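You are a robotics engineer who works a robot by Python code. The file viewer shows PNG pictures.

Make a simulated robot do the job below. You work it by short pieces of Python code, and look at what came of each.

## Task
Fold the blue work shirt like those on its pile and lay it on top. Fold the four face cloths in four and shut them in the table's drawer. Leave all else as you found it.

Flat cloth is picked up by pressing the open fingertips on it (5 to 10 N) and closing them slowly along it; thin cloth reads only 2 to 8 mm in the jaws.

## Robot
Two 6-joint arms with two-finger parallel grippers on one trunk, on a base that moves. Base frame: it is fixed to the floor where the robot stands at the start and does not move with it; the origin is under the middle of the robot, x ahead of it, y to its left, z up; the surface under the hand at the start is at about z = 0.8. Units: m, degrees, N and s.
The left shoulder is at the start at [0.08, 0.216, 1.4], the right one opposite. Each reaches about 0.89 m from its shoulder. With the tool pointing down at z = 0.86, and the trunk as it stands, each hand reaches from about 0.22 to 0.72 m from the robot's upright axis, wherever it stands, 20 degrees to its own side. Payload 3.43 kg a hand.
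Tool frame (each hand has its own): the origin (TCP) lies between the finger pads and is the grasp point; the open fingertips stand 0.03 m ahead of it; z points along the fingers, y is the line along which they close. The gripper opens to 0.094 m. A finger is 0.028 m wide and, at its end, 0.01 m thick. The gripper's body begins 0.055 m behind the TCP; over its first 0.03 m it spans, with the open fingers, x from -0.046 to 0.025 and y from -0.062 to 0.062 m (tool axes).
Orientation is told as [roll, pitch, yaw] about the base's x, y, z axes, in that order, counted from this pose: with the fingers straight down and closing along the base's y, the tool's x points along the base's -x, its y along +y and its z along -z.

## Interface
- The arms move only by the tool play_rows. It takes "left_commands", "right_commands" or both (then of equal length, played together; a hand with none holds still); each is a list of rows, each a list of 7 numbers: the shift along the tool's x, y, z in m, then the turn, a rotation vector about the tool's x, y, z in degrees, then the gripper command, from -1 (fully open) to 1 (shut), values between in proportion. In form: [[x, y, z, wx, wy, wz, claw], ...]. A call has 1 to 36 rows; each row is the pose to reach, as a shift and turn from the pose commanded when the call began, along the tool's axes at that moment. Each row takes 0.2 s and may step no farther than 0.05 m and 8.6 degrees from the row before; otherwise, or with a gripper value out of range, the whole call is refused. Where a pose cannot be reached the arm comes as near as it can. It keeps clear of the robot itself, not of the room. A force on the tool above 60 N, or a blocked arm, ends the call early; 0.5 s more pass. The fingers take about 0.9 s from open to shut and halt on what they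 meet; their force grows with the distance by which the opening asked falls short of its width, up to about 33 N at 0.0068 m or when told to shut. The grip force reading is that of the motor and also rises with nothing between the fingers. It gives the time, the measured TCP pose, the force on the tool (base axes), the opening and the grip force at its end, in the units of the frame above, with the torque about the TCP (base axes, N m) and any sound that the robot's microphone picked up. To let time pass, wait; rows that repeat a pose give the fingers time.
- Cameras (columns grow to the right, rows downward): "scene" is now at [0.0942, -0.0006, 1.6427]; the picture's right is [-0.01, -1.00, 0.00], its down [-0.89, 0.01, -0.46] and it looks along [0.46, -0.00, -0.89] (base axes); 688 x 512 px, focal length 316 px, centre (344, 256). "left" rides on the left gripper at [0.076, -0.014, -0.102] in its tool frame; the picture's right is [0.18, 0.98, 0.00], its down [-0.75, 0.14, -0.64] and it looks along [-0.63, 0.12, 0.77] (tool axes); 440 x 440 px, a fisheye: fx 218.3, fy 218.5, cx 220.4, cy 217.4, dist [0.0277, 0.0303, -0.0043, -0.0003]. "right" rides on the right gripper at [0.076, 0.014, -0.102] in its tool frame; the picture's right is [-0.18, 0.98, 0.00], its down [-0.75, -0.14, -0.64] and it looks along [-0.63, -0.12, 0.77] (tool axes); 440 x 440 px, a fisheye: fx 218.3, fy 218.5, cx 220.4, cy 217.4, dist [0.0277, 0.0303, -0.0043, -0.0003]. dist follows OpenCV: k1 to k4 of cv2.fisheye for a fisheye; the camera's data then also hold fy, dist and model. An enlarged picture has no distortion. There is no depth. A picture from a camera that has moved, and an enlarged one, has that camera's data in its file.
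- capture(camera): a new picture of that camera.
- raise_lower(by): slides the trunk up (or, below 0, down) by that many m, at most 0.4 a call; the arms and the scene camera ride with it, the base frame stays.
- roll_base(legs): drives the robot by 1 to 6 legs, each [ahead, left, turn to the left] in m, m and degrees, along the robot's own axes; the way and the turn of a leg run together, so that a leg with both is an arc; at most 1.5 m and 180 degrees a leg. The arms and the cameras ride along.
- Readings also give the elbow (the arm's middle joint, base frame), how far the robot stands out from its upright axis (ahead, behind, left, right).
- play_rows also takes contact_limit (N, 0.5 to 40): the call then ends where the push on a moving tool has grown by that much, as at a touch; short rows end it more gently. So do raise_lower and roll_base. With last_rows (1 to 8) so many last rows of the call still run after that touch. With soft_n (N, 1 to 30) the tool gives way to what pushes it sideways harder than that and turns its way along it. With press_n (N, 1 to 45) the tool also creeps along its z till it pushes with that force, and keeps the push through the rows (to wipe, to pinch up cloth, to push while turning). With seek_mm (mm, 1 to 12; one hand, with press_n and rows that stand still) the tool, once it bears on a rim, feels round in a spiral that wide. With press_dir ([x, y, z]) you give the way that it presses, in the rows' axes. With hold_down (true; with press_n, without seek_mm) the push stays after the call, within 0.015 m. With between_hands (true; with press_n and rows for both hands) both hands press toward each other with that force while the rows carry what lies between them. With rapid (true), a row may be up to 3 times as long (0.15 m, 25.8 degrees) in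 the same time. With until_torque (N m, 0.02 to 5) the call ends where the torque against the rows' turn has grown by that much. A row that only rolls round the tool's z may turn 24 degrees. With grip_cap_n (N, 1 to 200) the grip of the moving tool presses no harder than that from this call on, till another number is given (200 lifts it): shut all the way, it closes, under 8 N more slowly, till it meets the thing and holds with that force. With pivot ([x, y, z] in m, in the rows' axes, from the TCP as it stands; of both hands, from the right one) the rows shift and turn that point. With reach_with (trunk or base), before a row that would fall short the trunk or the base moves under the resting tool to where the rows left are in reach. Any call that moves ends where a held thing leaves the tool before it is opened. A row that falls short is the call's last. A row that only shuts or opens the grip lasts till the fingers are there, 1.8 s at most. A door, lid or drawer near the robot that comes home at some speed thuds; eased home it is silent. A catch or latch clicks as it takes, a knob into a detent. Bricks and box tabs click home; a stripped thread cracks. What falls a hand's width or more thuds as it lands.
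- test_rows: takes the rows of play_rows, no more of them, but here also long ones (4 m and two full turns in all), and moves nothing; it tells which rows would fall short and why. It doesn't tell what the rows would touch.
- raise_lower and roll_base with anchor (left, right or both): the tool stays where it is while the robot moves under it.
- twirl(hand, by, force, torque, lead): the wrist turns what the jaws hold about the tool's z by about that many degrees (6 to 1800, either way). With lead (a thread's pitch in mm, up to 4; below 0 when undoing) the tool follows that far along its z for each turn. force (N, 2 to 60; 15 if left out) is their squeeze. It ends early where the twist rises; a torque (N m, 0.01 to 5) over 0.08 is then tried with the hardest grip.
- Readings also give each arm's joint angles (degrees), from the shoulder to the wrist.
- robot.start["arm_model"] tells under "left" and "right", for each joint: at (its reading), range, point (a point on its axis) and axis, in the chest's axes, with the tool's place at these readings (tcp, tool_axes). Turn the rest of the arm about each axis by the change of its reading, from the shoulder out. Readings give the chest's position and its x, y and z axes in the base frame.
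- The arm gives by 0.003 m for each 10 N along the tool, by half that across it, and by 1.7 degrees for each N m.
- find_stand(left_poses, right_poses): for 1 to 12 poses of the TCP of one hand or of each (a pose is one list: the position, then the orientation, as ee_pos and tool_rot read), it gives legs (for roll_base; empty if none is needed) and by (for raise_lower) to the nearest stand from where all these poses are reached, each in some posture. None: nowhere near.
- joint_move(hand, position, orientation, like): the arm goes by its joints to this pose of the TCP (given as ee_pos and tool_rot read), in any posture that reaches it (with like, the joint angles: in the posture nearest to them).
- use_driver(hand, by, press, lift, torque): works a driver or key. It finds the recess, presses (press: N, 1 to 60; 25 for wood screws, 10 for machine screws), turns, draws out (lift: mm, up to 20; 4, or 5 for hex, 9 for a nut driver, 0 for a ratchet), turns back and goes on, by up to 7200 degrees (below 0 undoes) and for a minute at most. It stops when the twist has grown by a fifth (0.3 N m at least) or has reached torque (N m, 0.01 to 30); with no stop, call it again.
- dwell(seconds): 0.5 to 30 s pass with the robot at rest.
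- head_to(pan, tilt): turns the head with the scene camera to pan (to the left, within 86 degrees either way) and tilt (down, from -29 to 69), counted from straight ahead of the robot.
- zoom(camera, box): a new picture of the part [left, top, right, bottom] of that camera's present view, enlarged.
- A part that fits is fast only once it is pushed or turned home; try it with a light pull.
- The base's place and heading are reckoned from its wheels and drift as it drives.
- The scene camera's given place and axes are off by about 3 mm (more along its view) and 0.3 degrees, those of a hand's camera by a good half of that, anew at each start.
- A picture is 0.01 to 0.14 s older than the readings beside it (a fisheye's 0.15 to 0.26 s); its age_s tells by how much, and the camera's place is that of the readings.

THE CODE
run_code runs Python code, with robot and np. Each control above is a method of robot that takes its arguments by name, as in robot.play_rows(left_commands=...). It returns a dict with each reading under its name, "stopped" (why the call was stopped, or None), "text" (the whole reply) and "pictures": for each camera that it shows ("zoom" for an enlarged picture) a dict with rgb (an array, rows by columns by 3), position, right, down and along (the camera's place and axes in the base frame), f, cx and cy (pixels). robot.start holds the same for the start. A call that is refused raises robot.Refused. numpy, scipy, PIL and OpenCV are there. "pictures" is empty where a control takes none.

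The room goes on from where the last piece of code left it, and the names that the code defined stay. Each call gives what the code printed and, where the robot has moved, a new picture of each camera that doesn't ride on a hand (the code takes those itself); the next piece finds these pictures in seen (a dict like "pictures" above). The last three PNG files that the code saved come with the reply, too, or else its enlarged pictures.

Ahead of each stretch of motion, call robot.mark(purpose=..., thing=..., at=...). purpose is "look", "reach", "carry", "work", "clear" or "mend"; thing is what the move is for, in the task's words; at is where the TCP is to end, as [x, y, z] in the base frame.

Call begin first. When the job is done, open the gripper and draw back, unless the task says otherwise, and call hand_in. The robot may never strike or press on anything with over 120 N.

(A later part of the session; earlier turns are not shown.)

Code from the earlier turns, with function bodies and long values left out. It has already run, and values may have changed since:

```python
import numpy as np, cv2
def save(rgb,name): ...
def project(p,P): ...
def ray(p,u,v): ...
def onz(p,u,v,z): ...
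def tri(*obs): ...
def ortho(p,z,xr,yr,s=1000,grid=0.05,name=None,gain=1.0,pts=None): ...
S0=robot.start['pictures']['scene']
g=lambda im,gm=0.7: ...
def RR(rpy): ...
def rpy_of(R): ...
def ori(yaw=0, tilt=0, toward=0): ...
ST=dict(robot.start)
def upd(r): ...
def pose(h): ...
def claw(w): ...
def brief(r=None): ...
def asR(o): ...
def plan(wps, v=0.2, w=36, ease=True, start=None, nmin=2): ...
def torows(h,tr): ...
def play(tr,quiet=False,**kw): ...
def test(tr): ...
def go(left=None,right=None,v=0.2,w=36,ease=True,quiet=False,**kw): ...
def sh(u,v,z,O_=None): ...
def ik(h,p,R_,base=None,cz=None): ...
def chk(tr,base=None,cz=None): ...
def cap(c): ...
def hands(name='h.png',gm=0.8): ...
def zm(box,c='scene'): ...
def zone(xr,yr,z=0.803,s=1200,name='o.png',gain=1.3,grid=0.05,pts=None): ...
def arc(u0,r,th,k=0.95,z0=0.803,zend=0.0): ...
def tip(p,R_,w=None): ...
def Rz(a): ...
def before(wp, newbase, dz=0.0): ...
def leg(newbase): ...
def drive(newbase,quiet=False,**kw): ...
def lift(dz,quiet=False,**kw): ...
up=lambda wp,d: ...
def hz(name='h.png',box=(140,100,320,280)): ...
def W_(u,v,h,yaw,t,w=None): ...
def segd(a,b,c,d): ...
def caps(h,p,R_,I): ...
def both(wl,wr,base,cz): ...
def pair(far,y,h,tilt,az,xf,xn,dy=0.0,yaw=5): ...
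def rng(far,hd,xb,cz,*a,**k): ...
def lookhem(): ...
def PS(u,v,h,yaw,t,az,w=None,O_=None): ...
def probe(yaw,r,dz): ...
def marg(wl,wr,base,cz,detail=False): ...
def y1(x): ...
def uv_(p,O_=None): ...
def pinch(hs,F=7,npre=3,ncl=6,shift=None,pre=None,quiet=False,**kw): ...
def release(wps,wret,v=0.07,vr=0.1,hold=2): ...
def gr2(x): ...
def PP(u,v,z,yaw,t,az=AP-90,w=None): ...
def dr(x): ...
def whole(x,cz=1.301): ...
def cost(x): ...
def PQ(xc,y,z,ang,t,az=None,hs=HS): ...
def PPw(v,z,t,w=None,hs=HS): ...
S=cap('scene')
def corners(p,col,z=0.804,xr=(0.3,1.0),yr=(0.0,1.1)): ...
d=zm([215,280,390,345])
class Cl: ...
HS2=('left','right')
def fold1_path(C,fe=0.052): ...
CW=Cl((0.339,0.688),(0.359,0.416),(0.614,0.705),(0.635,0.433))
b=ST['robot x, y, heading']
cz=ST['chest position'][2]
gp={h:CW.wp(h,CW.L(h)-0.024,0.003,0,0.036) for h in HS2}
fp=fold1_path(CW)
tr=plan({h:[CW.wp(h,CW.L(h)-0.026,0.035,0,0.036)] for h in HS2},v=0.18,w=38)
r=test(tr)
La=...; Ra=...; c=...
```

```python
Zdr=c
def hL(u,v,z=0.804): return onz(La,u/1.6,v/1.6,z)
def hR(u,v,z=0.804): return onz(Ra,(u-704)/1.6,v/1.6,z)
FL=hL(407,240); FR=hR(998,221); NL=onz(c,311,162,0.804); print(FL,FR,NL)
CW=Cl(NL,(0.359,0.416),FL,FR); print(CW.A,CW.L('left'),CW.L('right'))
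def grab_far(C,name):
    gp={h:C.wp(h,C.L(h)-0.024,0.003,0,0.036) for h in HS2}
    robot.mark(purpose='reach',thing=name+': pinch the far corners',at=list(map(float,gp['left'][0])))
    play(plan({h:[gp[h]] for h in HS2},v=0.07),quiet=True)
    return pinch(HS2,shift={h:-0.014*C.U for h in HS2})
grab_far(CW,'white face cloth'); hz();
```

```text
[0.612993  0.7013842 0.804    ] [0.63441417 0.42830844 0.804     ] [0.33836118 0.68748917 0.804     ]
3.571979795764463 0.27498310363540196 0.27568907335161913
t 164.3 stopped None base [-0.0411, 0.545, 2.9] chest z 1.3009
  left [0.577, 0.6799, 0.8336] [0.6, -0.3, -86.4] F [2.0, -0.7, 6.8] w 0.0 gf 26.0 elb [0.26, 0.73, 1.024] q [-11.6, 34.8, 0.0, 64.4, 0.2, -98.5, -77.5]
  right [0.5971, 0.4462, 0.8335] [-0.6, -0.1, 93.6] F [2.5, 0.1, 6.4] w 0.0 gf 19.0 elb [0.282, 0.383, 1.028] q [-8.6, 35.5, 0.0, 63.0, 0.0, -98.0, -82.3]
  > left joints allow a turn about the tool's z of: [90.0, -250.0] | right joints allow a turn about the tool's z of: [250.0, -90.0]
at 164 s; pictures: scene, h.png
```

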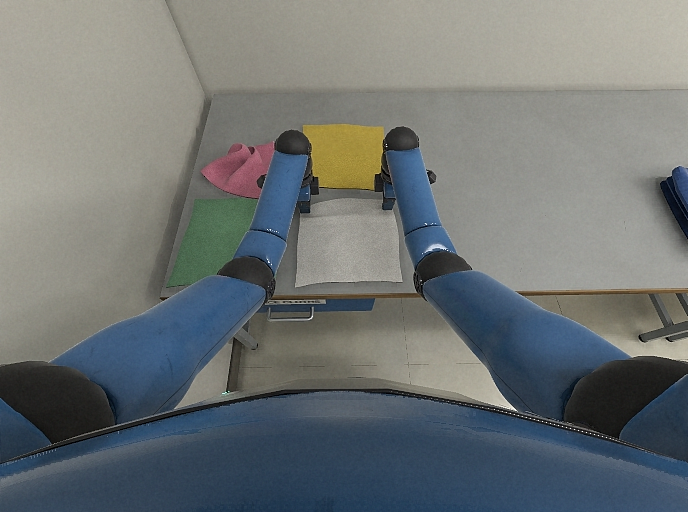

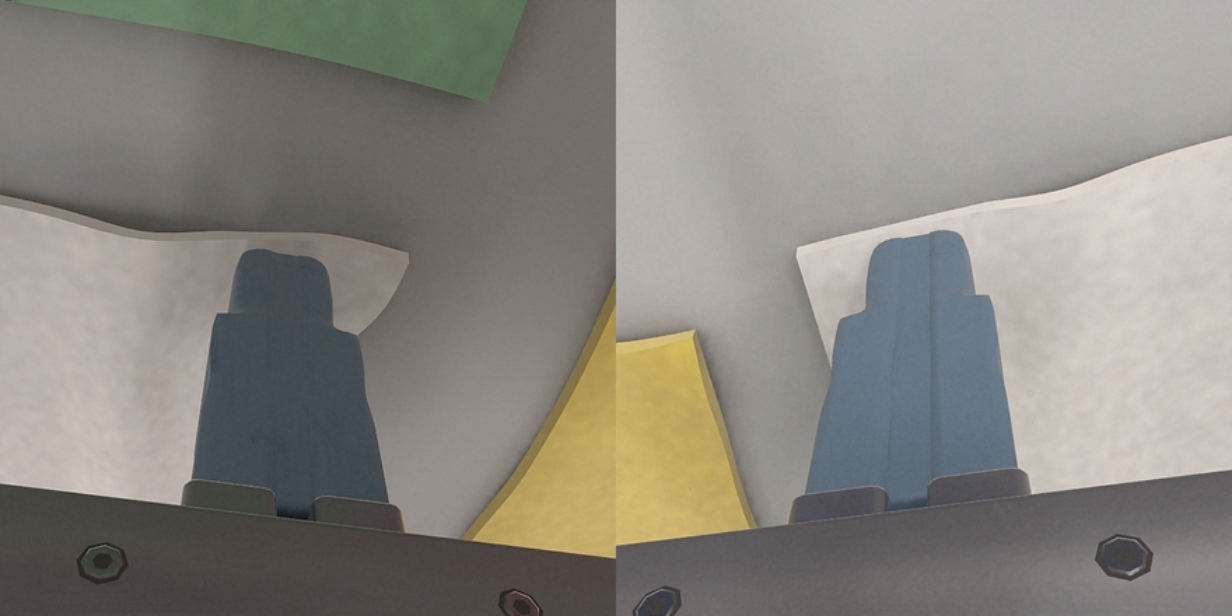

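```python
brief()
Zs=zone((0.28,0.72),(0.35,0.78),z=0.804,s=2000,gain=1.1); La,Ra=hands()
```

```text
t 164.3 stopped None base [-0.0411, 0.545, 2.9] chest z 1.3009
  left [0.577, 0.6799, 0.8336] [0.6, -0.3, -86.4] F [2.0, -0.7, 6.8] w 0.0 gf 26.0 elb [0.26, 0.73, 1.024] q [-11.6, 34.8, 0.0, 64.4, 0.2, -98.5, -77.5]
  right [0.5971, 0.4462, 0.8335] [-0.6, -0.1, 93.6] F [2.5, 0.1, 6.4] w 0.0 gf 19.0 elb [0.282, 0.383, 1.028] q [-8.6, 35.5, 0.0, 63.0, 0.0, -98.0, -82.3]
  > left joints allow a turn about the tool's z of: [90.0, -250.0] | right joints allow a turn about the tool's z of: [250.0, -90.0]
at 164 s; pictures: o.png, h.png
```

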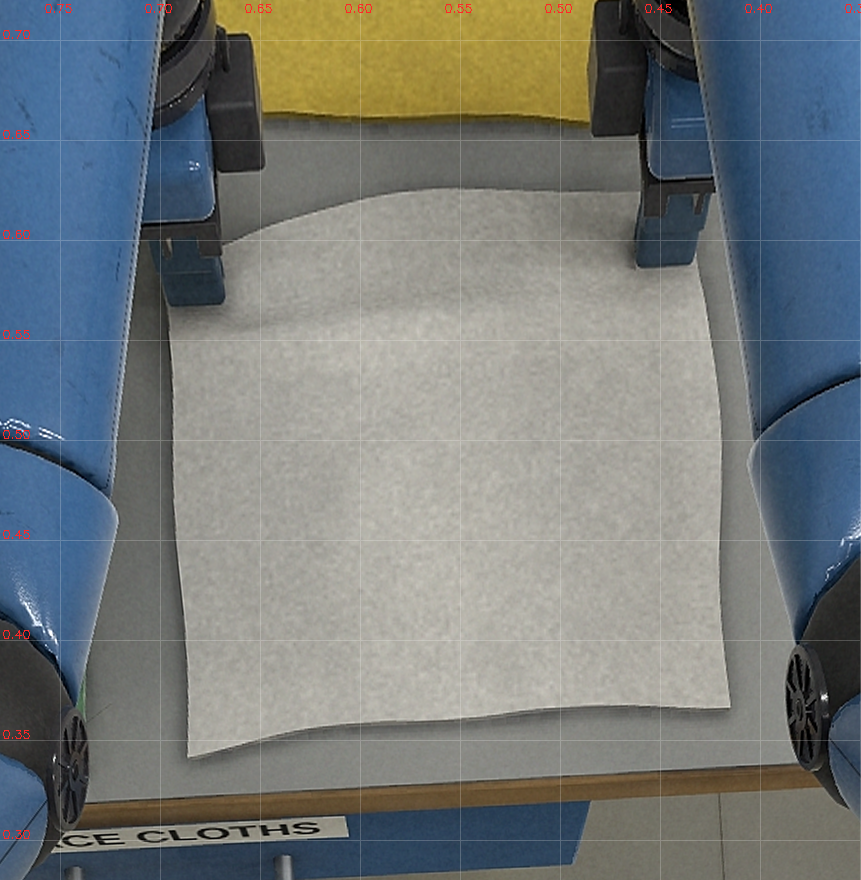

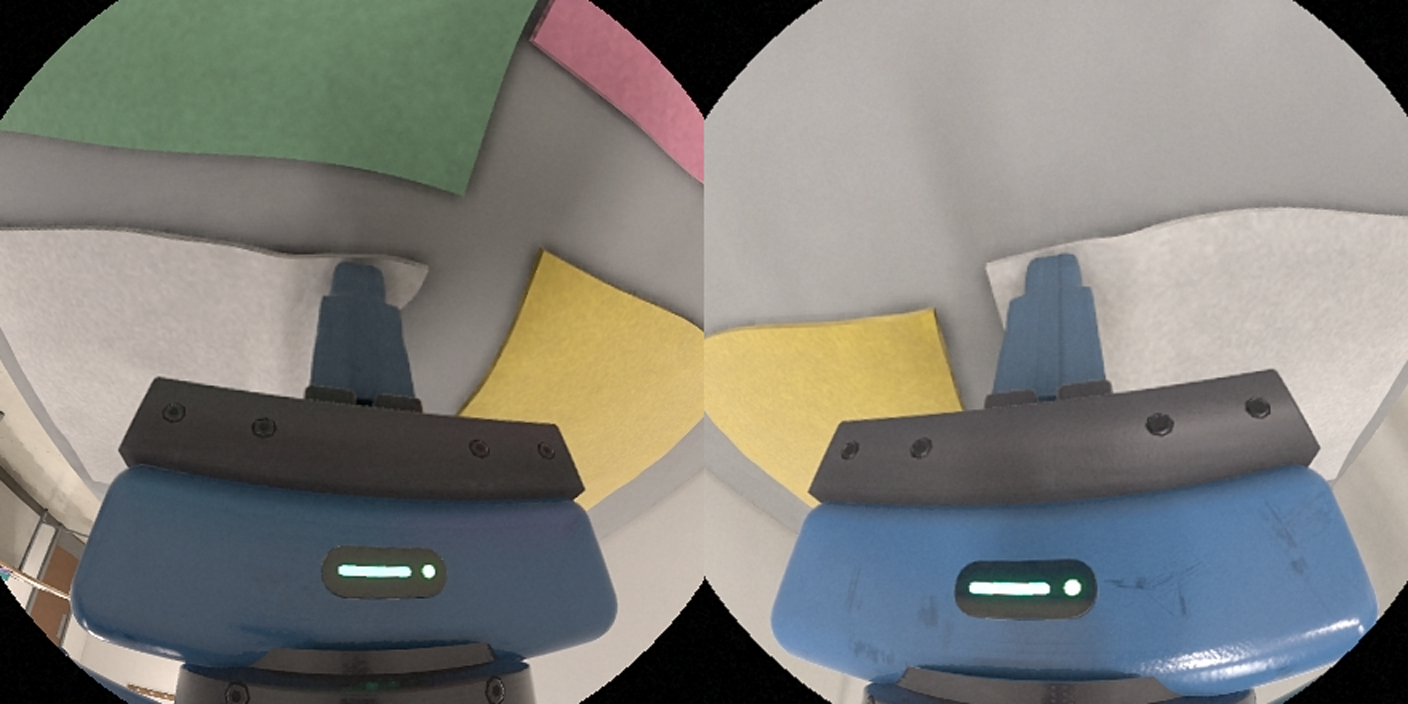

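```python
robot.mark(purpose='mend',thing='white face cloth: take a wider bite',at=list(map(float,CW.wp('left',0.235,0.02,0)[0])))
pl,_=pose('left'); pr,_=pose('right')
tr=plan({'left':[(pl+[0,0,0.016],None,0.0),CW.wp('left',0.235,0.022,0,0.06)],'right':[(pr+[0,0,0.016],None,0.0),CW.wp('right',0.235,0.022,0,0.06)]},v=0.08)
play(tr); La,Ra=hands(); Zs=zone((0.28,0.72),(0.35,0.78),z=0.804,s=2000,gain=1.1)
```

```text
t 166.4 stopped None base [-0.0411, 0.545, 2.9] chest z 1.3008
  left [0.5739, 0.6802, 0.853] [-0.6, 0.2, -86.4] F [0.0, 0.4, 1.8] w 0.0597 gf 0.1 elb [0.262, 0.729, 1.026] q [-11.7, 35.1, 0.0, 67.4, -0.1, -103.1, -77.4]
  right [0.5917, 0.4451, 0.8521] [0.5, 0.2, 93.6] F [-0.3, 0.5, 0.3] w 0.0597 gf 0.0 elb [0.281, 0.383, 1.026] q [-8.7, 35.3, 0.0, 67.0, -0.2, -102.7, -82.2]
  > left joints allow a turn about the tool's z of: [90.0, -250.0] | right joints allow a turn about the tool's z of: [250.0, -90.0]
at 166 s; pictures: scene, h.png, o.png
```

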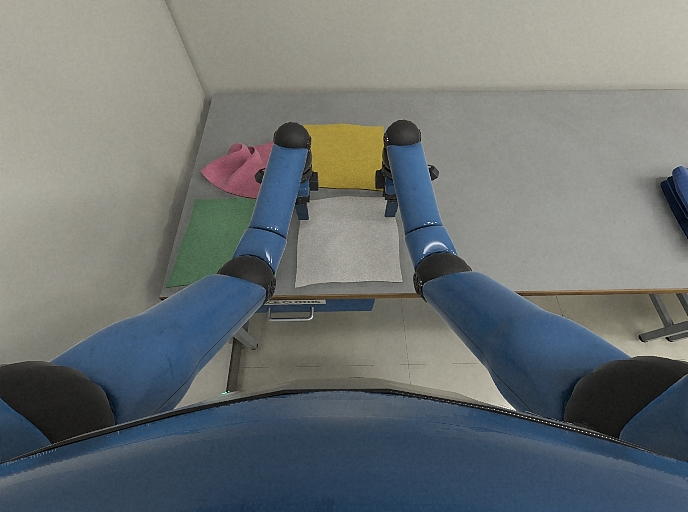

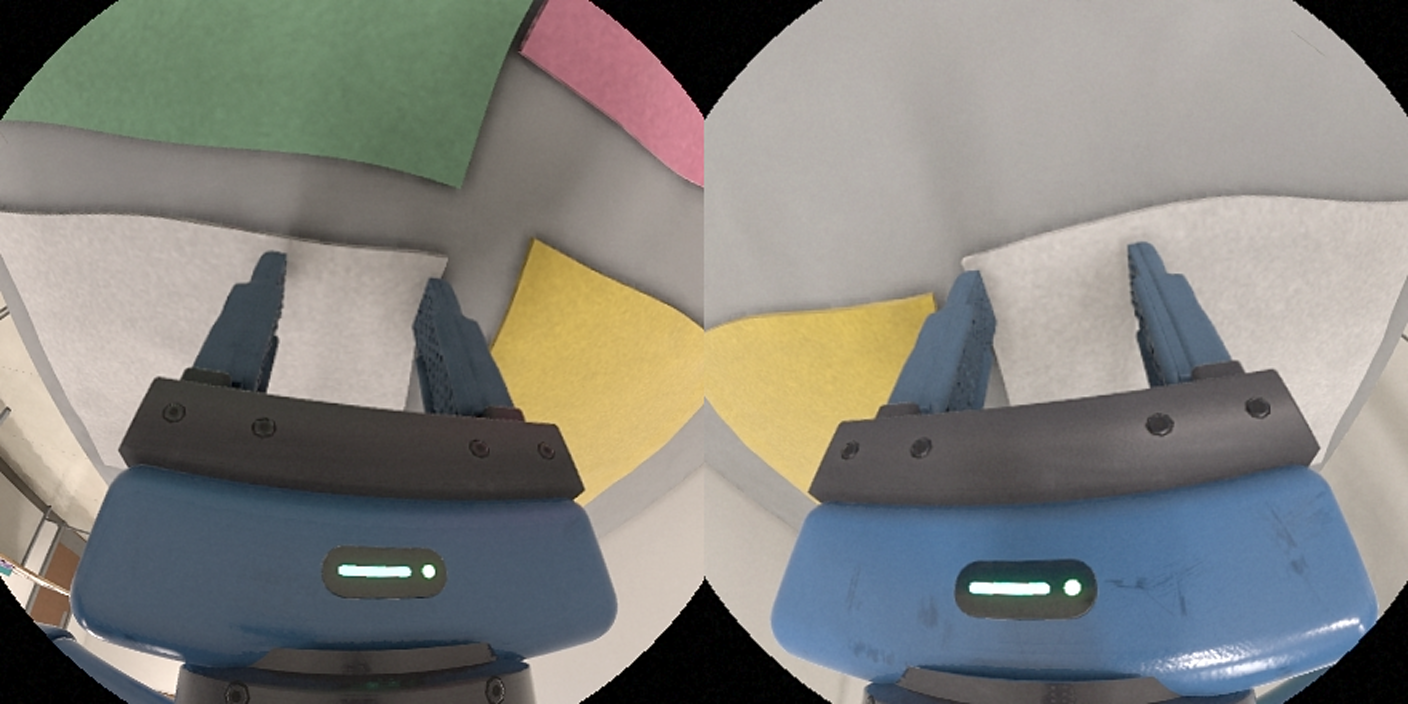

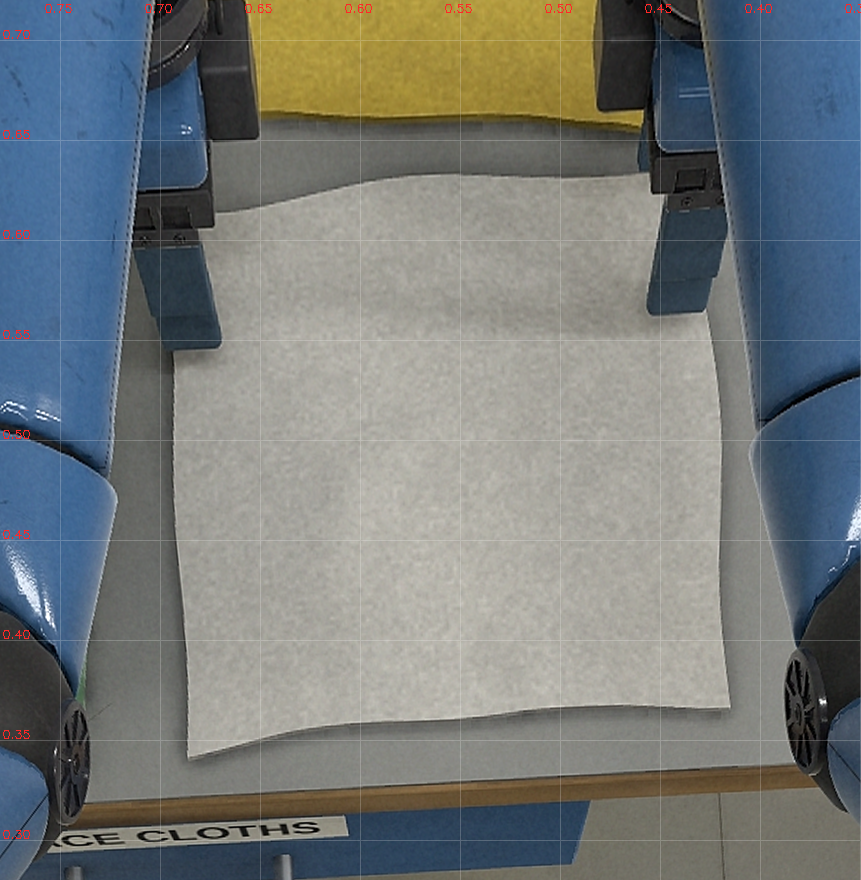

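```python
FL=hL(447,257); FR=hR(962,261); print(FL,FR)
CW=Cl((0.3415,0.686),(0.3655,0.415),FL,FR); print(CW.A,CW.L('left'),CW.L('right'))
def grab_far(C,name,w=0.06,F=9,ncl=10):
    gp={h:C.wp(h,C.L(h)-0.009-w/2,0.003,0,w,ins=0.023) for h in HS2}
    robot.mark(purpose='reach',thing=name+': pinch the far corners',at=list(map(float,gp['left'][0])))
    play(plan({h:[gp[h]] for h in HS2},v=0.07),quiet=True)
    return pinch(HS2,F=F,npre=4,ncl=ncl,shift={h:-(w/2-0.008)*C.U for h in HS2})
grab_far(CW,'white face cloth'); hz();
```

```text
[0.61541017 0.69893213 0.804     ] [0.63565046 0.43290457 0.804     ]
3.97668614191641 0.27421528243837323 0.27074313359960145
t 171.0 stopped None base [-0.041, 0.5451, 2.9] chest z 1.3009
  left [0.5574, 0.6728, 0.8335] [0.4, -0.2, -85.9] F [2.5, -1.3, 8.7] w 0.0062 gf 27.2 elb [0.243, 0.729, 1.011] q [-12.7, 31.4, 0.0, 70.1, 0.1, -101.1, -75.9]
  right [0.5744, 0.4522, 0.8336] [-0.6, -0.2, 93.7] F [2.5, 0.9, 9.2] w 0.0062 gf 13.1 elb [0.262, 0.383, 1.011] q [-9.6, 31.4, 0.0, 70.0, 0.1, -100.9, -81.3]
  > left joints allow a turn about the tool's z of: [90.0, -240.0] | right joints allow a turn about the tool's z of: [250.0, -90.0]
at 171 s; pictures: scene, h.png
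```

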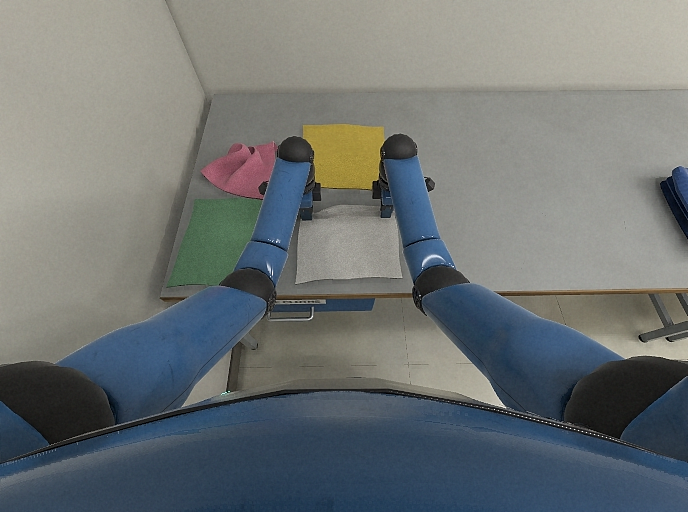

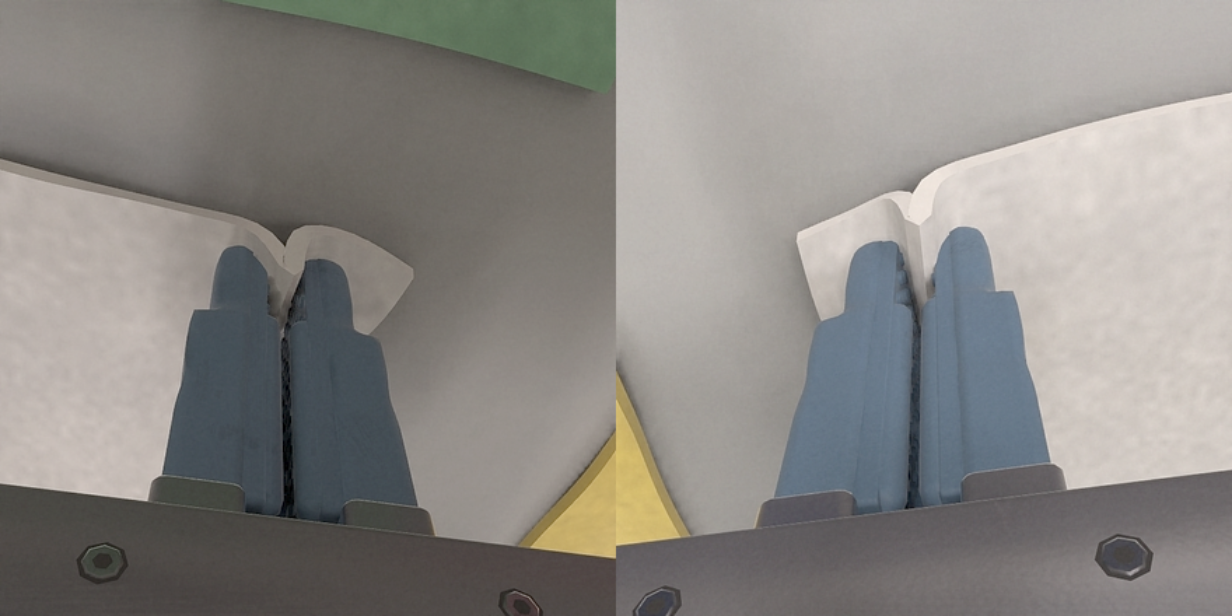

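```python
def colmask(im,name):
    hsv=cv2.cvtColor(cv2.GaussianBlur(im,(0,0),1.5),cv2.COLOR_RGB2HSV).astype(int); H,S_,V_=hsv[...,0],hsv[...,1],hsv[...,2]
    if name=='yellow': return (H>17)&(H<34)&(S_>120)
    if name=='green': return (H>45)&(H<85)&(S_>55)
    if name=='pink': return ((H>160)|(H<4))&(S_>70)
Zs=zone((0.28,0.72),(0.35,0.78),z=0.804,s=2000,gain=1.1,grid=0.02)
print(CW.U@(pose('left')[0]),CW.U@pose('right')[0])
```

```text
0.602717030715147 0.6043773681326755
at 171 s; pictures: o.png
```

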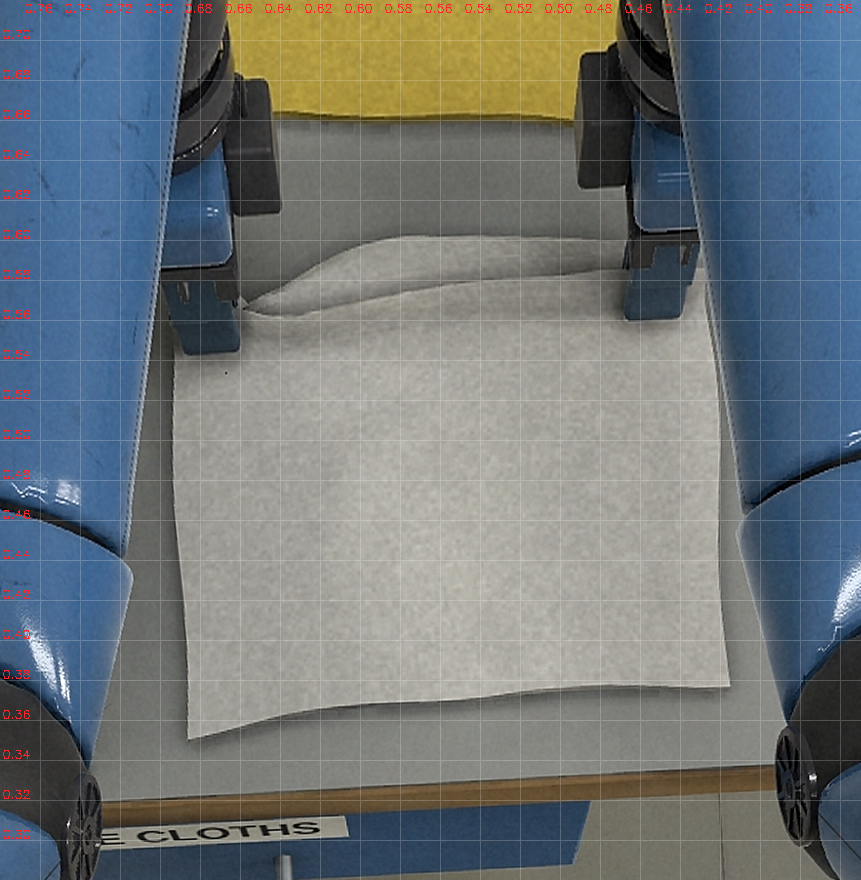

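```python
def fold1(C,name,NL=None,NR=None,Ltot=0.275,short=0.008,tend=57,go_=True):
    W={}
    for h in HS2:
        N=np.array([*(NL if h=='left' else NR)[:2],0.]); p,R_=pose(h); p=p+0.03*R_[:,2]
        e=((C.FL-C.NL) if h=='left' else (C.FR-C.NR)); e=e/np.linalg.norm(e)
        m=(p-N)@e-0.003; r=m-Ltot/2; c=np.array([p[0],p[1],0])-e*(r+0.003); sg=1 if h=='left' else -1
        W[h]=[tip(c+e*r*a+[0,0,0.804+hh],ori(C.A-90*sg,t,C.A)) for a,hh,t in((0.92,0.48*r,12),(0.5,0.8*r,26),(0,0.88*r,40),(-0.52,0.72*r,50),(-1+short/r,0.03,tend))]
        print(h,'m %.3f r %.3f'%(m,r))
    tr=plan(W,v=0.1); chk(tr); r=test(tr)
    if 'every row' in r['text'] and go_:
        robot.mark(purpose='work',thing=name+': fold in half',at=list(map(float,W['left'][-1][0]))); play(tr)
    return W
fold1(CW,'white face cloth',(0.3505,0.686),(0.3765,0.415))
Zs=zone((0.28,0.72),(0.35,0.78),z=0.804,s=2000,gain=1.1,grid=0.02); hz(box=(110,70,350,310));
```

```text
left m 0.203 r 0.066
right m 0.197 r 0.060
left n 12 reach 0.589/.68 flex 121/147 wrist 102/115 yaw -31..-13 roll 0..34 q7 -76..-48 elbow z 0.94
right n 12 reach 0.589/.68 flex 120/147 wrist 101/115 yaw 10..22 roll -24..-0 q7 62..81 elbow z 0.94
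every row is in reach
t 173.8 stopped None base [-0.0411, 0.545, 2.9] chest z 1.3009
  left [0.4043, 0.6649, 0.8469] [56.3, 0.2, -86.2] F [-1.5, -2.4, 0.3] w 0.0059 gf 26.4 elb [-0.046, 0.806, 0.946] q [-31.4, -18.9, 0.0, 118.2, -34.2, -53.0, -48.5]
  right [0.4335, 0.4427, 0.8464] [-56.0, 0.2, 94.4] F [-0.5, 4.2, -1.8] w 0.0043 gf 32.8 elb [-0.029, 0.303, 0.946] q [-20.7, -18.9, 0.0, 118.3, -21.9, -47.0, -63.9]
  > left joints allow a turn about the tool's z of: [120.0, -220.0] | right joints allow a turn about the tool's z of: [230.0, -110.0]
at 174 s; pictures: scene, o.png, h.png
```

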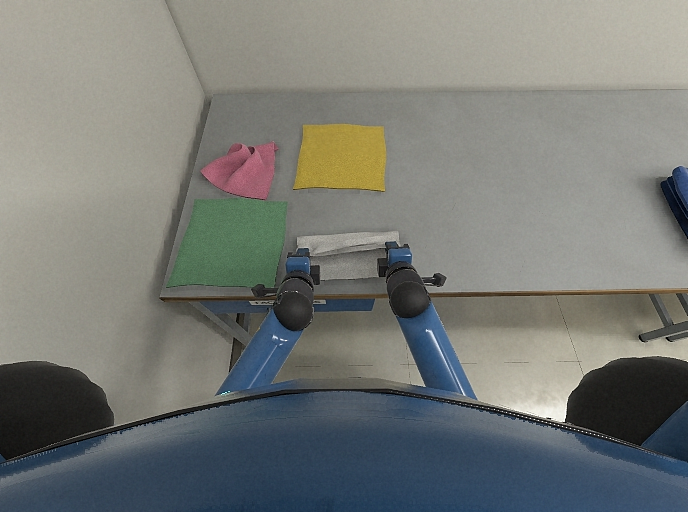

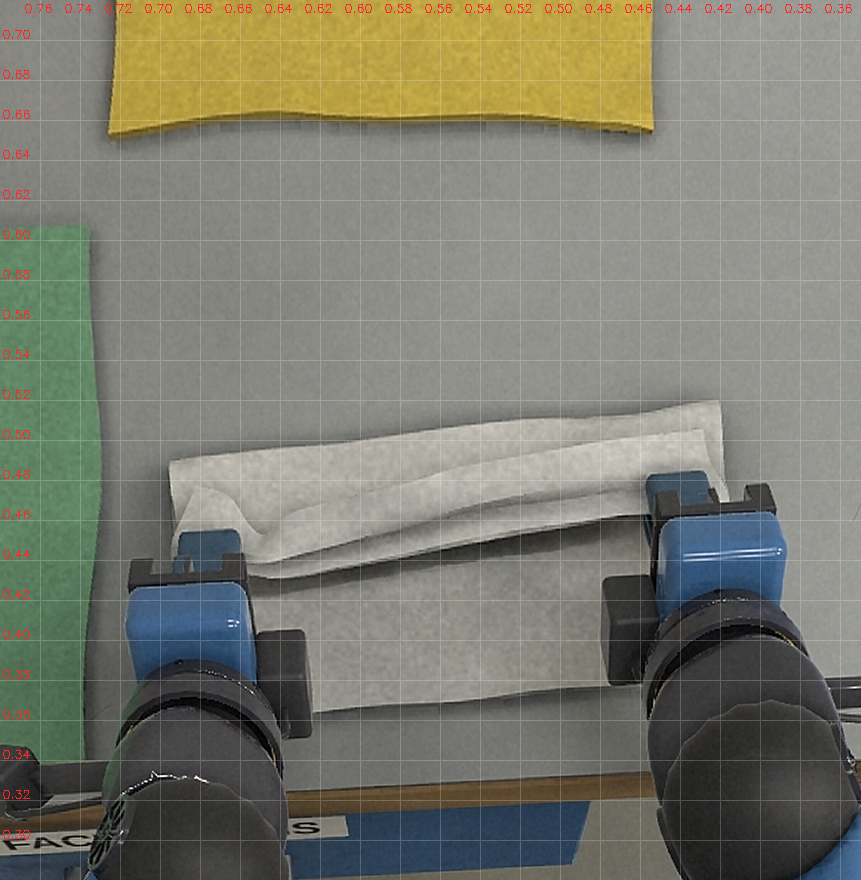

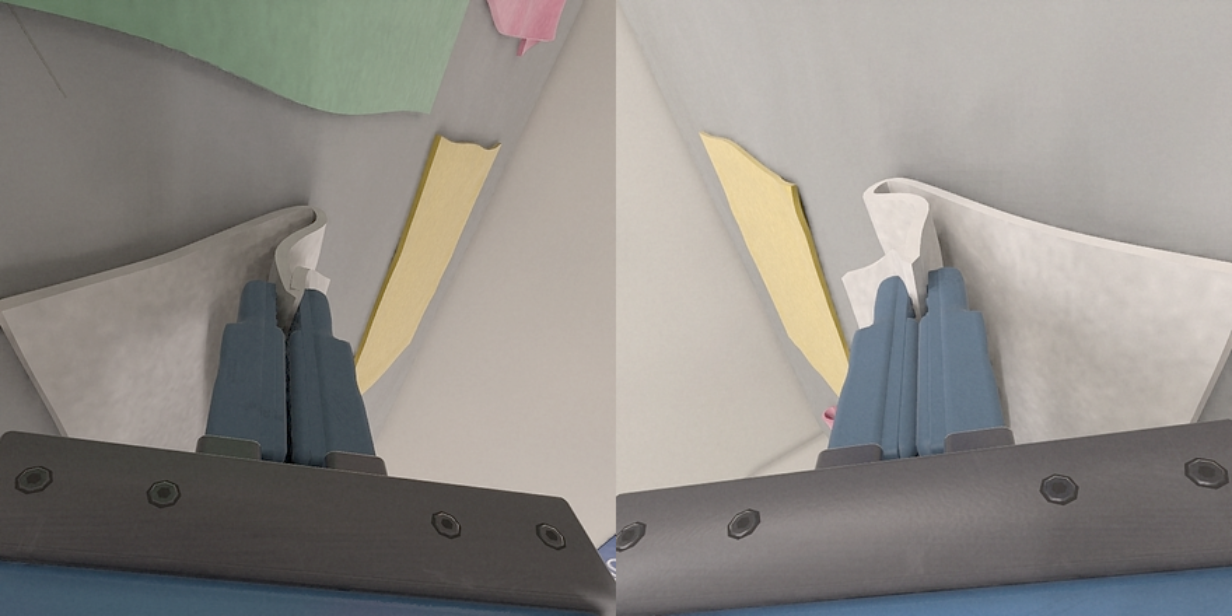

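```python
def letgo1(C,name,back=0.05,up=0.03,w=0.05):
    W1={};W2={}
    for h in HS2:
        p,R_=pose(h)
        W1[h]=[(p-0.008*C.U+[0,0,0.012],None,w)]; W2[h]=[(p-(0.008+back)*C.U+[0,0,0.012+up],None,w)]
    tr=release(W1,W2,v=0.06,vr=0.1,hold=2); chk(tr); r=test(tr)
    if 'every row' in r['text']:
        robot.mark(purpose='clear',thing=name+': let the fold go',at=list(map(float,tr['left'][-1][0]))); play(tr)
letgo1(CW,'white face cloth',back=0.045,up=0.015)
Zs=zone((0.28,0.72),(0.35,0.78),z=0.804,s=2000,gain=1.1,grid=0.02); hz(box=(110,70,350,310));
```

```text
left n 12 reach 0.412/.68 flex 128/147 wrist 60/115 yaw -40..-31 roll 34..39 q7 -49..-43 elbow z 0.95
right n 12 reach 0.412/.68 flex 129/147 wrist 52/115 yaw 21..27 roll -27..-23 q7 58..63 elbow z 0.95
every row is in reach
t 176.8 stopped None base [-0.0411, 0.545, 2.9] chest z 1.3008
  left [0.3515, 0.6622, 0.8736] [56.5, 0.1, -86.2] F [-1.7, 0.0, -0.8] w 0.0503 gf 0.1 elb [-0.074, 0.842, 0.959] q [-39.7, -25.9, 0.0, 127.5, -39.3, -59.6, -42.1]
  right [0.3808, 0.439, 0.8731] [-56.4, 0.2, 94.0] F [1.6, 1.2, -0.5] w 0.0503 gf 0.0 elb [-0.068, 0.272, 0.961] q [-26.4, -26.9, 0.0, 128.1, -27.2, -50.8, -57.7]
  > left joints allow a turn about the tool's z of: [130.0, -210.0] | right joints allow a turn about the tool's z of: [230.0, -110.0]
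at 177 s; pictures: scene, o.png, h.png
```

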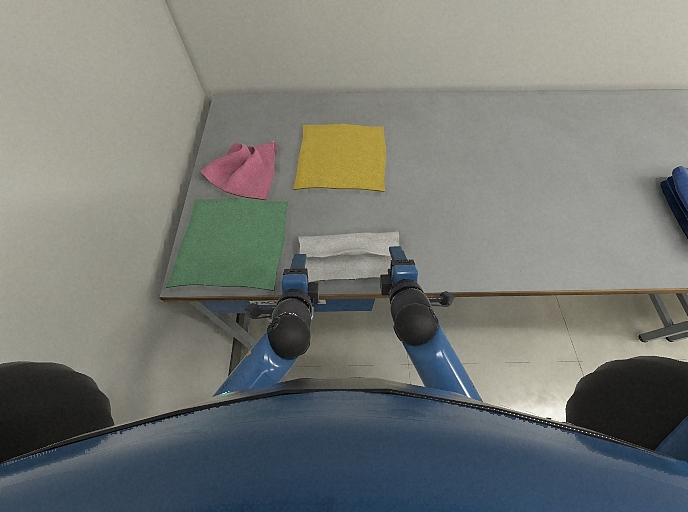

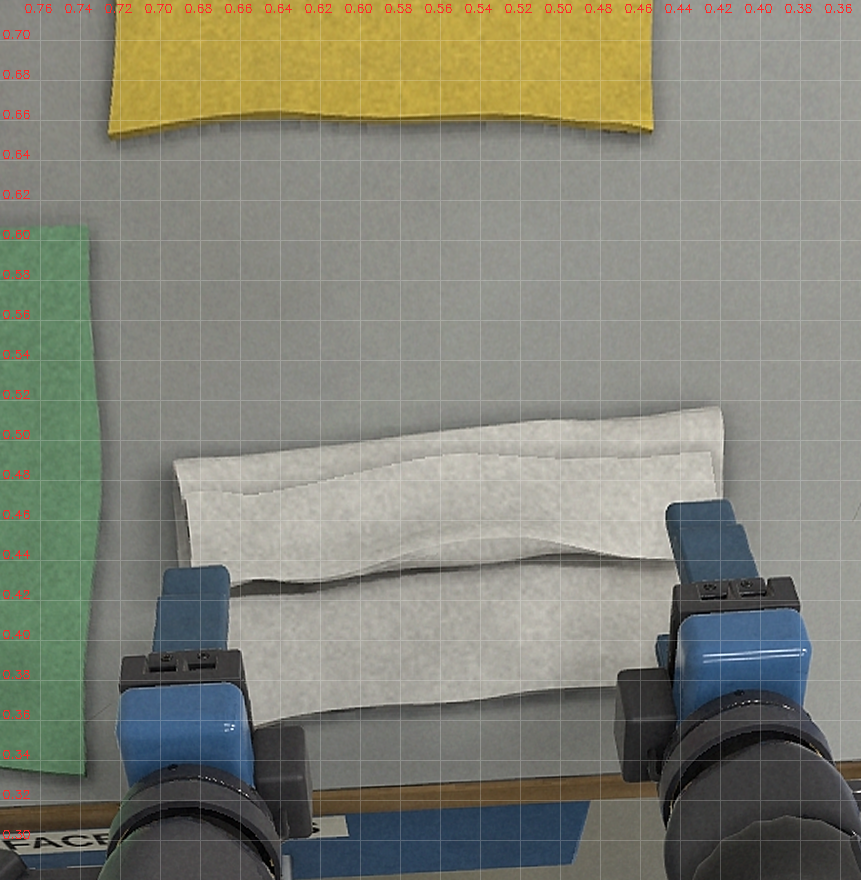

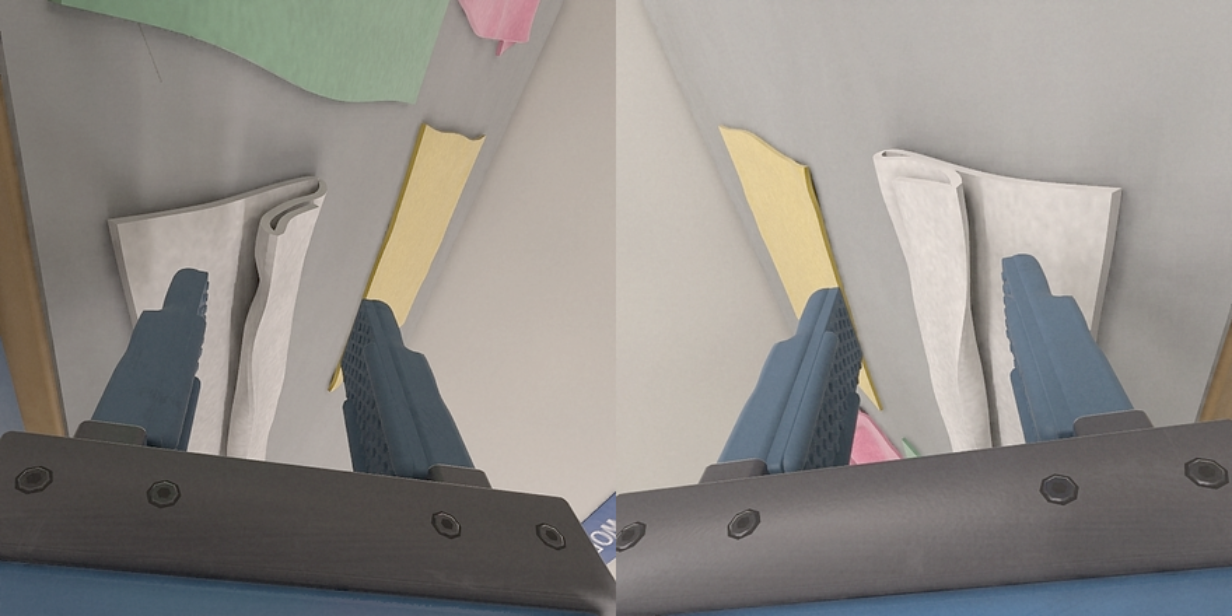

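```python
CW=Cl((0.3505,0.686),(0.3765,0.415),(0.625,0.70),(0.65,0.433))
tr=plan({h:[CW.wp(h,0.021,0.04,2.5,0.048,ins=0.024)] for h in HS2},v=0.12,w=38); chk(tr); r=test(tr)
if 'every row' in r['text']:
    robot.mark(purpose='mend',thing='white face cloth: take it by the near corners',at=list(map(float,CW.wp('left',0.021,0.002,2.5)[0])))
    play(tr); La,Ra=hands()
    a=ortho(La,0.804,(0.32,0.52),(0.58,0.74),s=3500,gain=1.2,grid=0.02); b=ortho(Ra,0.804,(0.33,0.53),(0.38,0.54),s=3500,gain=1.2,grid=0.02); save(np.hstack([a[:700],b[:700]]),'a.png')
```

```text
left n 10 reach 0.415/.68 flex 131/147 wrist 120/115 yaw -39..-20 roll 1..37 q7 -69..-44 elbow z 0.94
right n 10 reach 0.416/.68 flex 131/147 wrist 120/115 yaw 15..27 roll -26..-1 q7 58..77 elbow z 0.94
left hand would fall short: row 9, 10 (row 9: joint 5 at its end (1 is at the shoulder); short by 0.002 m and 3.0 degrees; the last pose is in reach with the trunk moved by 0.05 m; with reach_with the robot looks for a place from which the rows are in reach)
right hand would fall short: row 10 (row 10: joint 5 at its end (1 is at the shoulder); short by 0.003 m and 4.0 degrees; the last pose is in reach with the trunk moved by 0.05 m; with reach_with the robot looks for a place from which the rows are in reach)
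at 177 s; pictures: scene
```

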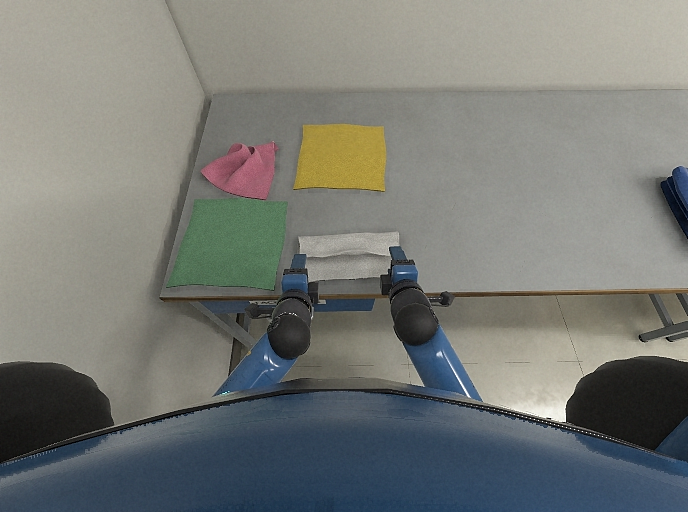

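```python
robot.mark(purpose='mend',thing='white face cloth: take it by the near corners',at=list(map(float,CW.wp('left',0.021,0.002,2.5)[0])))
lift(0.085,quiet=True)
tr=plan({h:[CW.wp(h,0.021,0.035,2.5,0.048,ins=0.024)] for h in HS2},v=0.12,w=38); chk(tr); r=test(tr)
if 'every row' in r['text']:
    play(tr); La,Ra=hands()
    a=ortho(La,0.804,(0.32,0.52),(0.58,0.74),s=3500,gain=1.2,grid=0.02); b=ortho(Ra,0.804,(0.33,0.53),(0.38,0.54),s=3500,gain=1.2,grid=0.02); save(np.hstack([a[:700],b[:700]]),'a.png')
```

```text
left n 10 reach 0.470/.68 flex 128/147 wrist 103/115 yaw -39..-20 roll 1..37 q7 -69..-44 elbow z 1.02
right n 10 reach 0.471/.68 flex 128/147 wrist 103/115 yaw 15..27 roll -27..-1 q7 58..77 elbow z 1.02
every row is in reach
t 181.0 stopped None base [-0.0411, 0.545, 2.9] chest z 1.3861
  left [0.3724, 0.663, 0.869] [2.7, 0.2, -85.7] F [-0.6, 0.2, 0.8] w 0.0472 gf 0.1 elb [0.061, 0.756, 1.024] q [-20.1, 0.0, 0.0, 105.6, -1.3, -103.3, -68.6]
  right [0.3937, 0.4403, 0.8702] [-2.4, 0.0, 94.2] F [-0.4, 0.3, -0.6] w 0.0476 gf 0.0 elb [0.083, 0.347, 1.024] q [-14.3, 0.3, 0.0, 105.6, -0.6, -103.6, -77.4]
  > left joints allow a turn about the tool's z of: [100.0, -240.0] | right joints allow a turn about the tool's z of: [250.0, -90.0]
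at 181 s; pictures: scene, h.png, a.png
```

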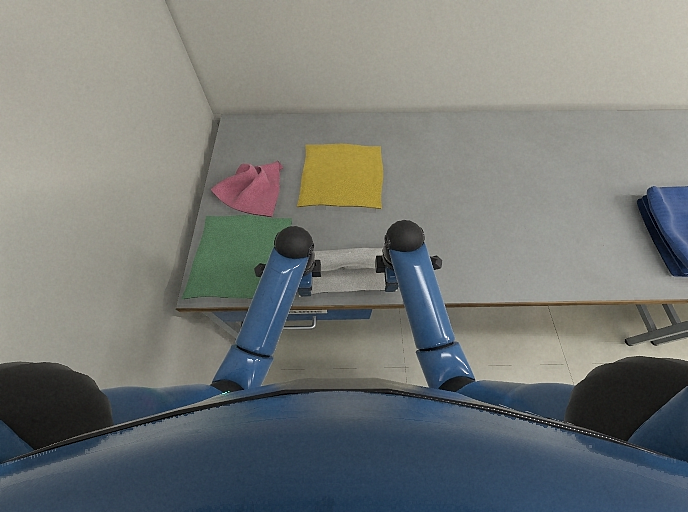

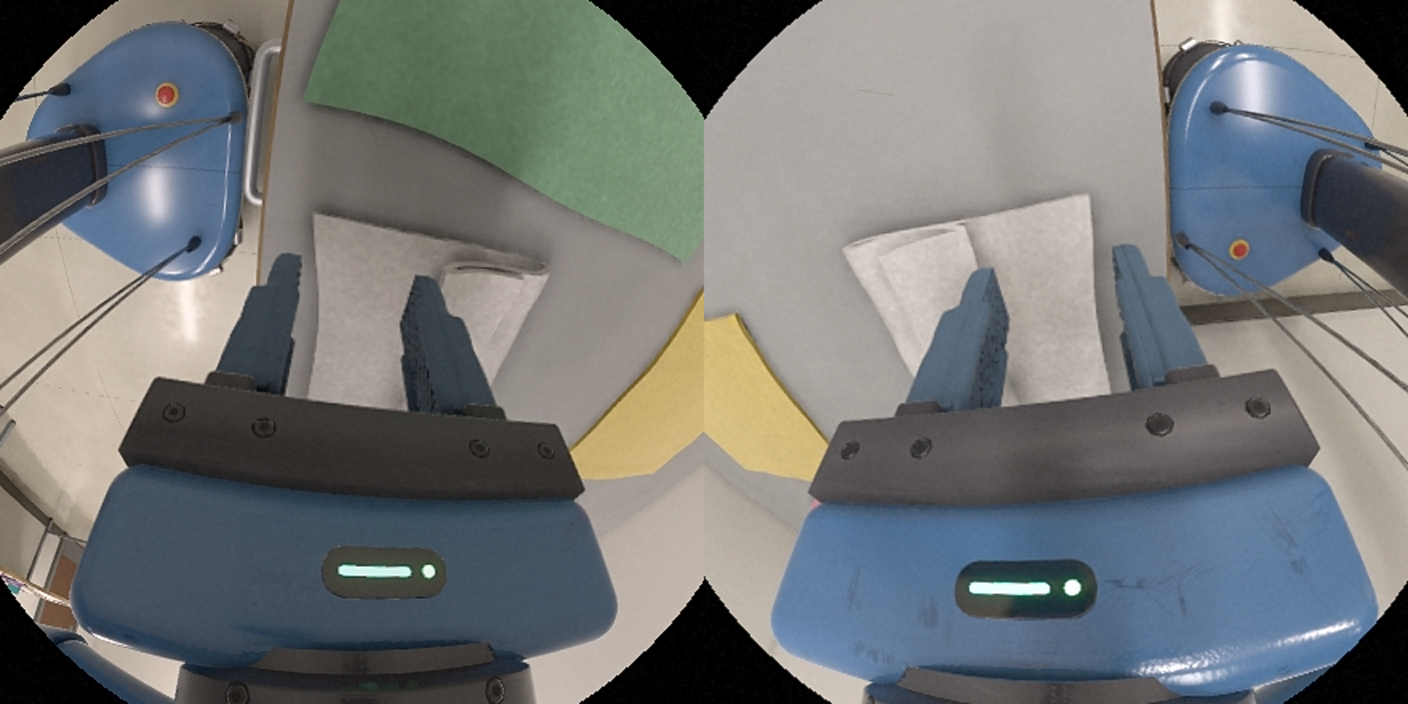

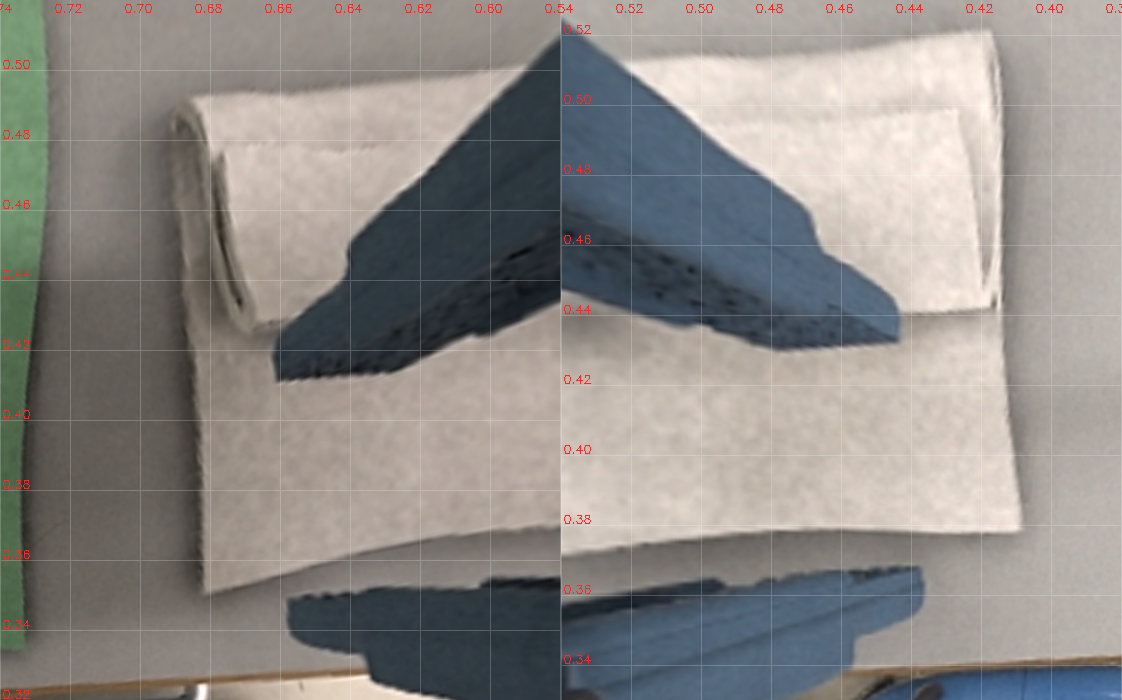

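```python
gL=tip([0.377,0.660,0.806],ori(CW.A-90,2.5,CW.A),0.054); gR=tip([0.398,0.437,0.806],ori(CW.A+90-4,2.5,CW.A),0.046)
play(plan({'left':[gL],'right':[gR]},v=0.07),quiet=True)
pinch(HS2,F=9,npre=4,ncl=9); hz();
```

```text
t 191.8 stopped None base [-0.0411, 0.545, 2.9] chest z 1.3862
  left [0.3758, 0.6592, 0.8326] [3.0, -0.3, -85.5] F [-0.3, -2.3, 8.8] w 0.0082 gf 11.9 elb [0.061, 0.756, 1.024] q [-20.2, 0.0, 0.0, 99.0, -0.8, -96.1, -68.1]
  right [0.3973, 0.4374, 0.8326] [-3.0, -0.3, 90.7] F [0.8, -0.4, 8.6] w 0.0066 gf 13.6 elb [0.081, 0.346, 1.024] q [-13.7, -0.1, 0.0, 99.1, -0.5, -96.1, -74.3]
  > left joints allow a turn about the tool's z of: [100.0, -240.0] | right joints allow a turn about the tool's z of: [240.0, -90.0]
at 192 s; pictures: scene, h.png
```

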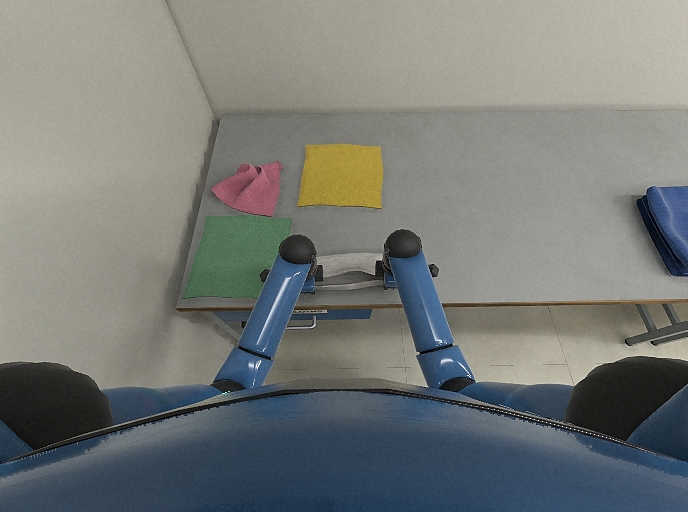

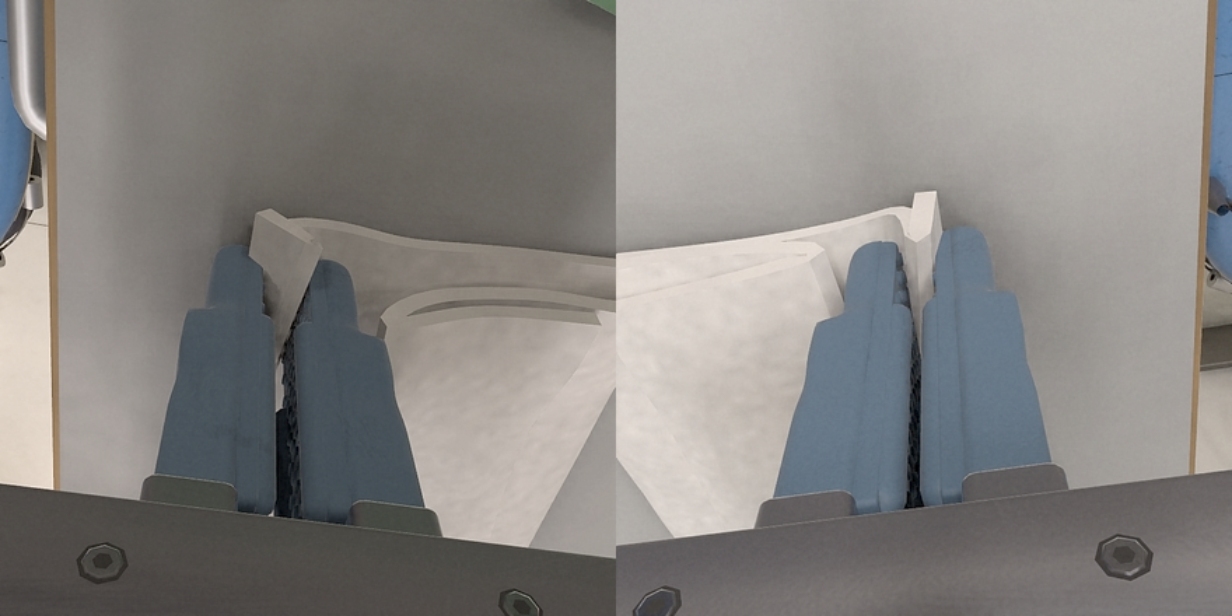

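```python
def two(cx,cy,z,A,t,hs,az=None,w=None,yl=-90,yr=90):
    Vv=Rz(A)@[0,1,0]; c=np.array([cx,cy,z]); az=A if az is None else az
    return {'left':tip(c+hs*Vv,ori(A+yl,t,az),w),'right':tip(c-hs*Vv,ori(A+yr,t,az),w)}
def seq(L): return {h:[x[h] for x in L] for h in L[0]}
def run(L,purpose,thing,v=0.12,w=36,**kw):
    tr=plan(seq(L),v=v,w=w); chk(tr); r=test(tr)
    if 'every row' in r['text']:
        robot.mark(purpose=purpose,thing=thing,at=list(map(float,next(iter(tr.values()))[-1][0]))); return play(tr,**kw)
hs=0.1115
run([two(0.40,0.549,0.86,5,5,hs),two(0.47,0.551,0.97,4,22,hs),two(0.60,0.556,1.065,3.6,24,hs)],'mend','white face cloth: hang it out',v=[0.1,0.16,0.16])
La,Ra=hands()
```

```text
left n 14 reach 0.494/.68 flex 118/147 wrist 109/115 yaw -21..-15 roll 1..8 q7 -78..-68 elbow z 1.02
right n 14 reach 0.493/.68 flex 120/147 wrist 110/115 yaw 10..14 roll -5..-1 q7 74..83 elbow z 1.02
every row is in reach
t 195.1 stopped None base [-0.0412, 0.545, 2.9] chest z 1.3861
  left [0.5837, 0.6662, 1.0855] [23.4, 0.1, -86.8] F [-1.9, -1.2, 0.0] w 0.0062 gf 5.0 elb [0.242, 0.719, 1.097] q [-15.2, 31.6, 0.0, 98.6, -6.5, -107.5, -77.5]
  right [0.5974, 0.4436, 1.0863] [-23.2, 0.2, 93.6] F [-0.5, 1.2, -0.1] w 0.0047 gf 33.0 elb [0.259, 0.383, 1.094] q [-9.7, 30.9, 0.0, 100.2, -3.8, -108.0, -83.2]
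  > left joints allow a turn about the tool's z of: [90.0, -250.0] | right joints allow a turn about the tool's z of: [250.0, -90.0]
at 195 s; pictures: scene, h.png
```

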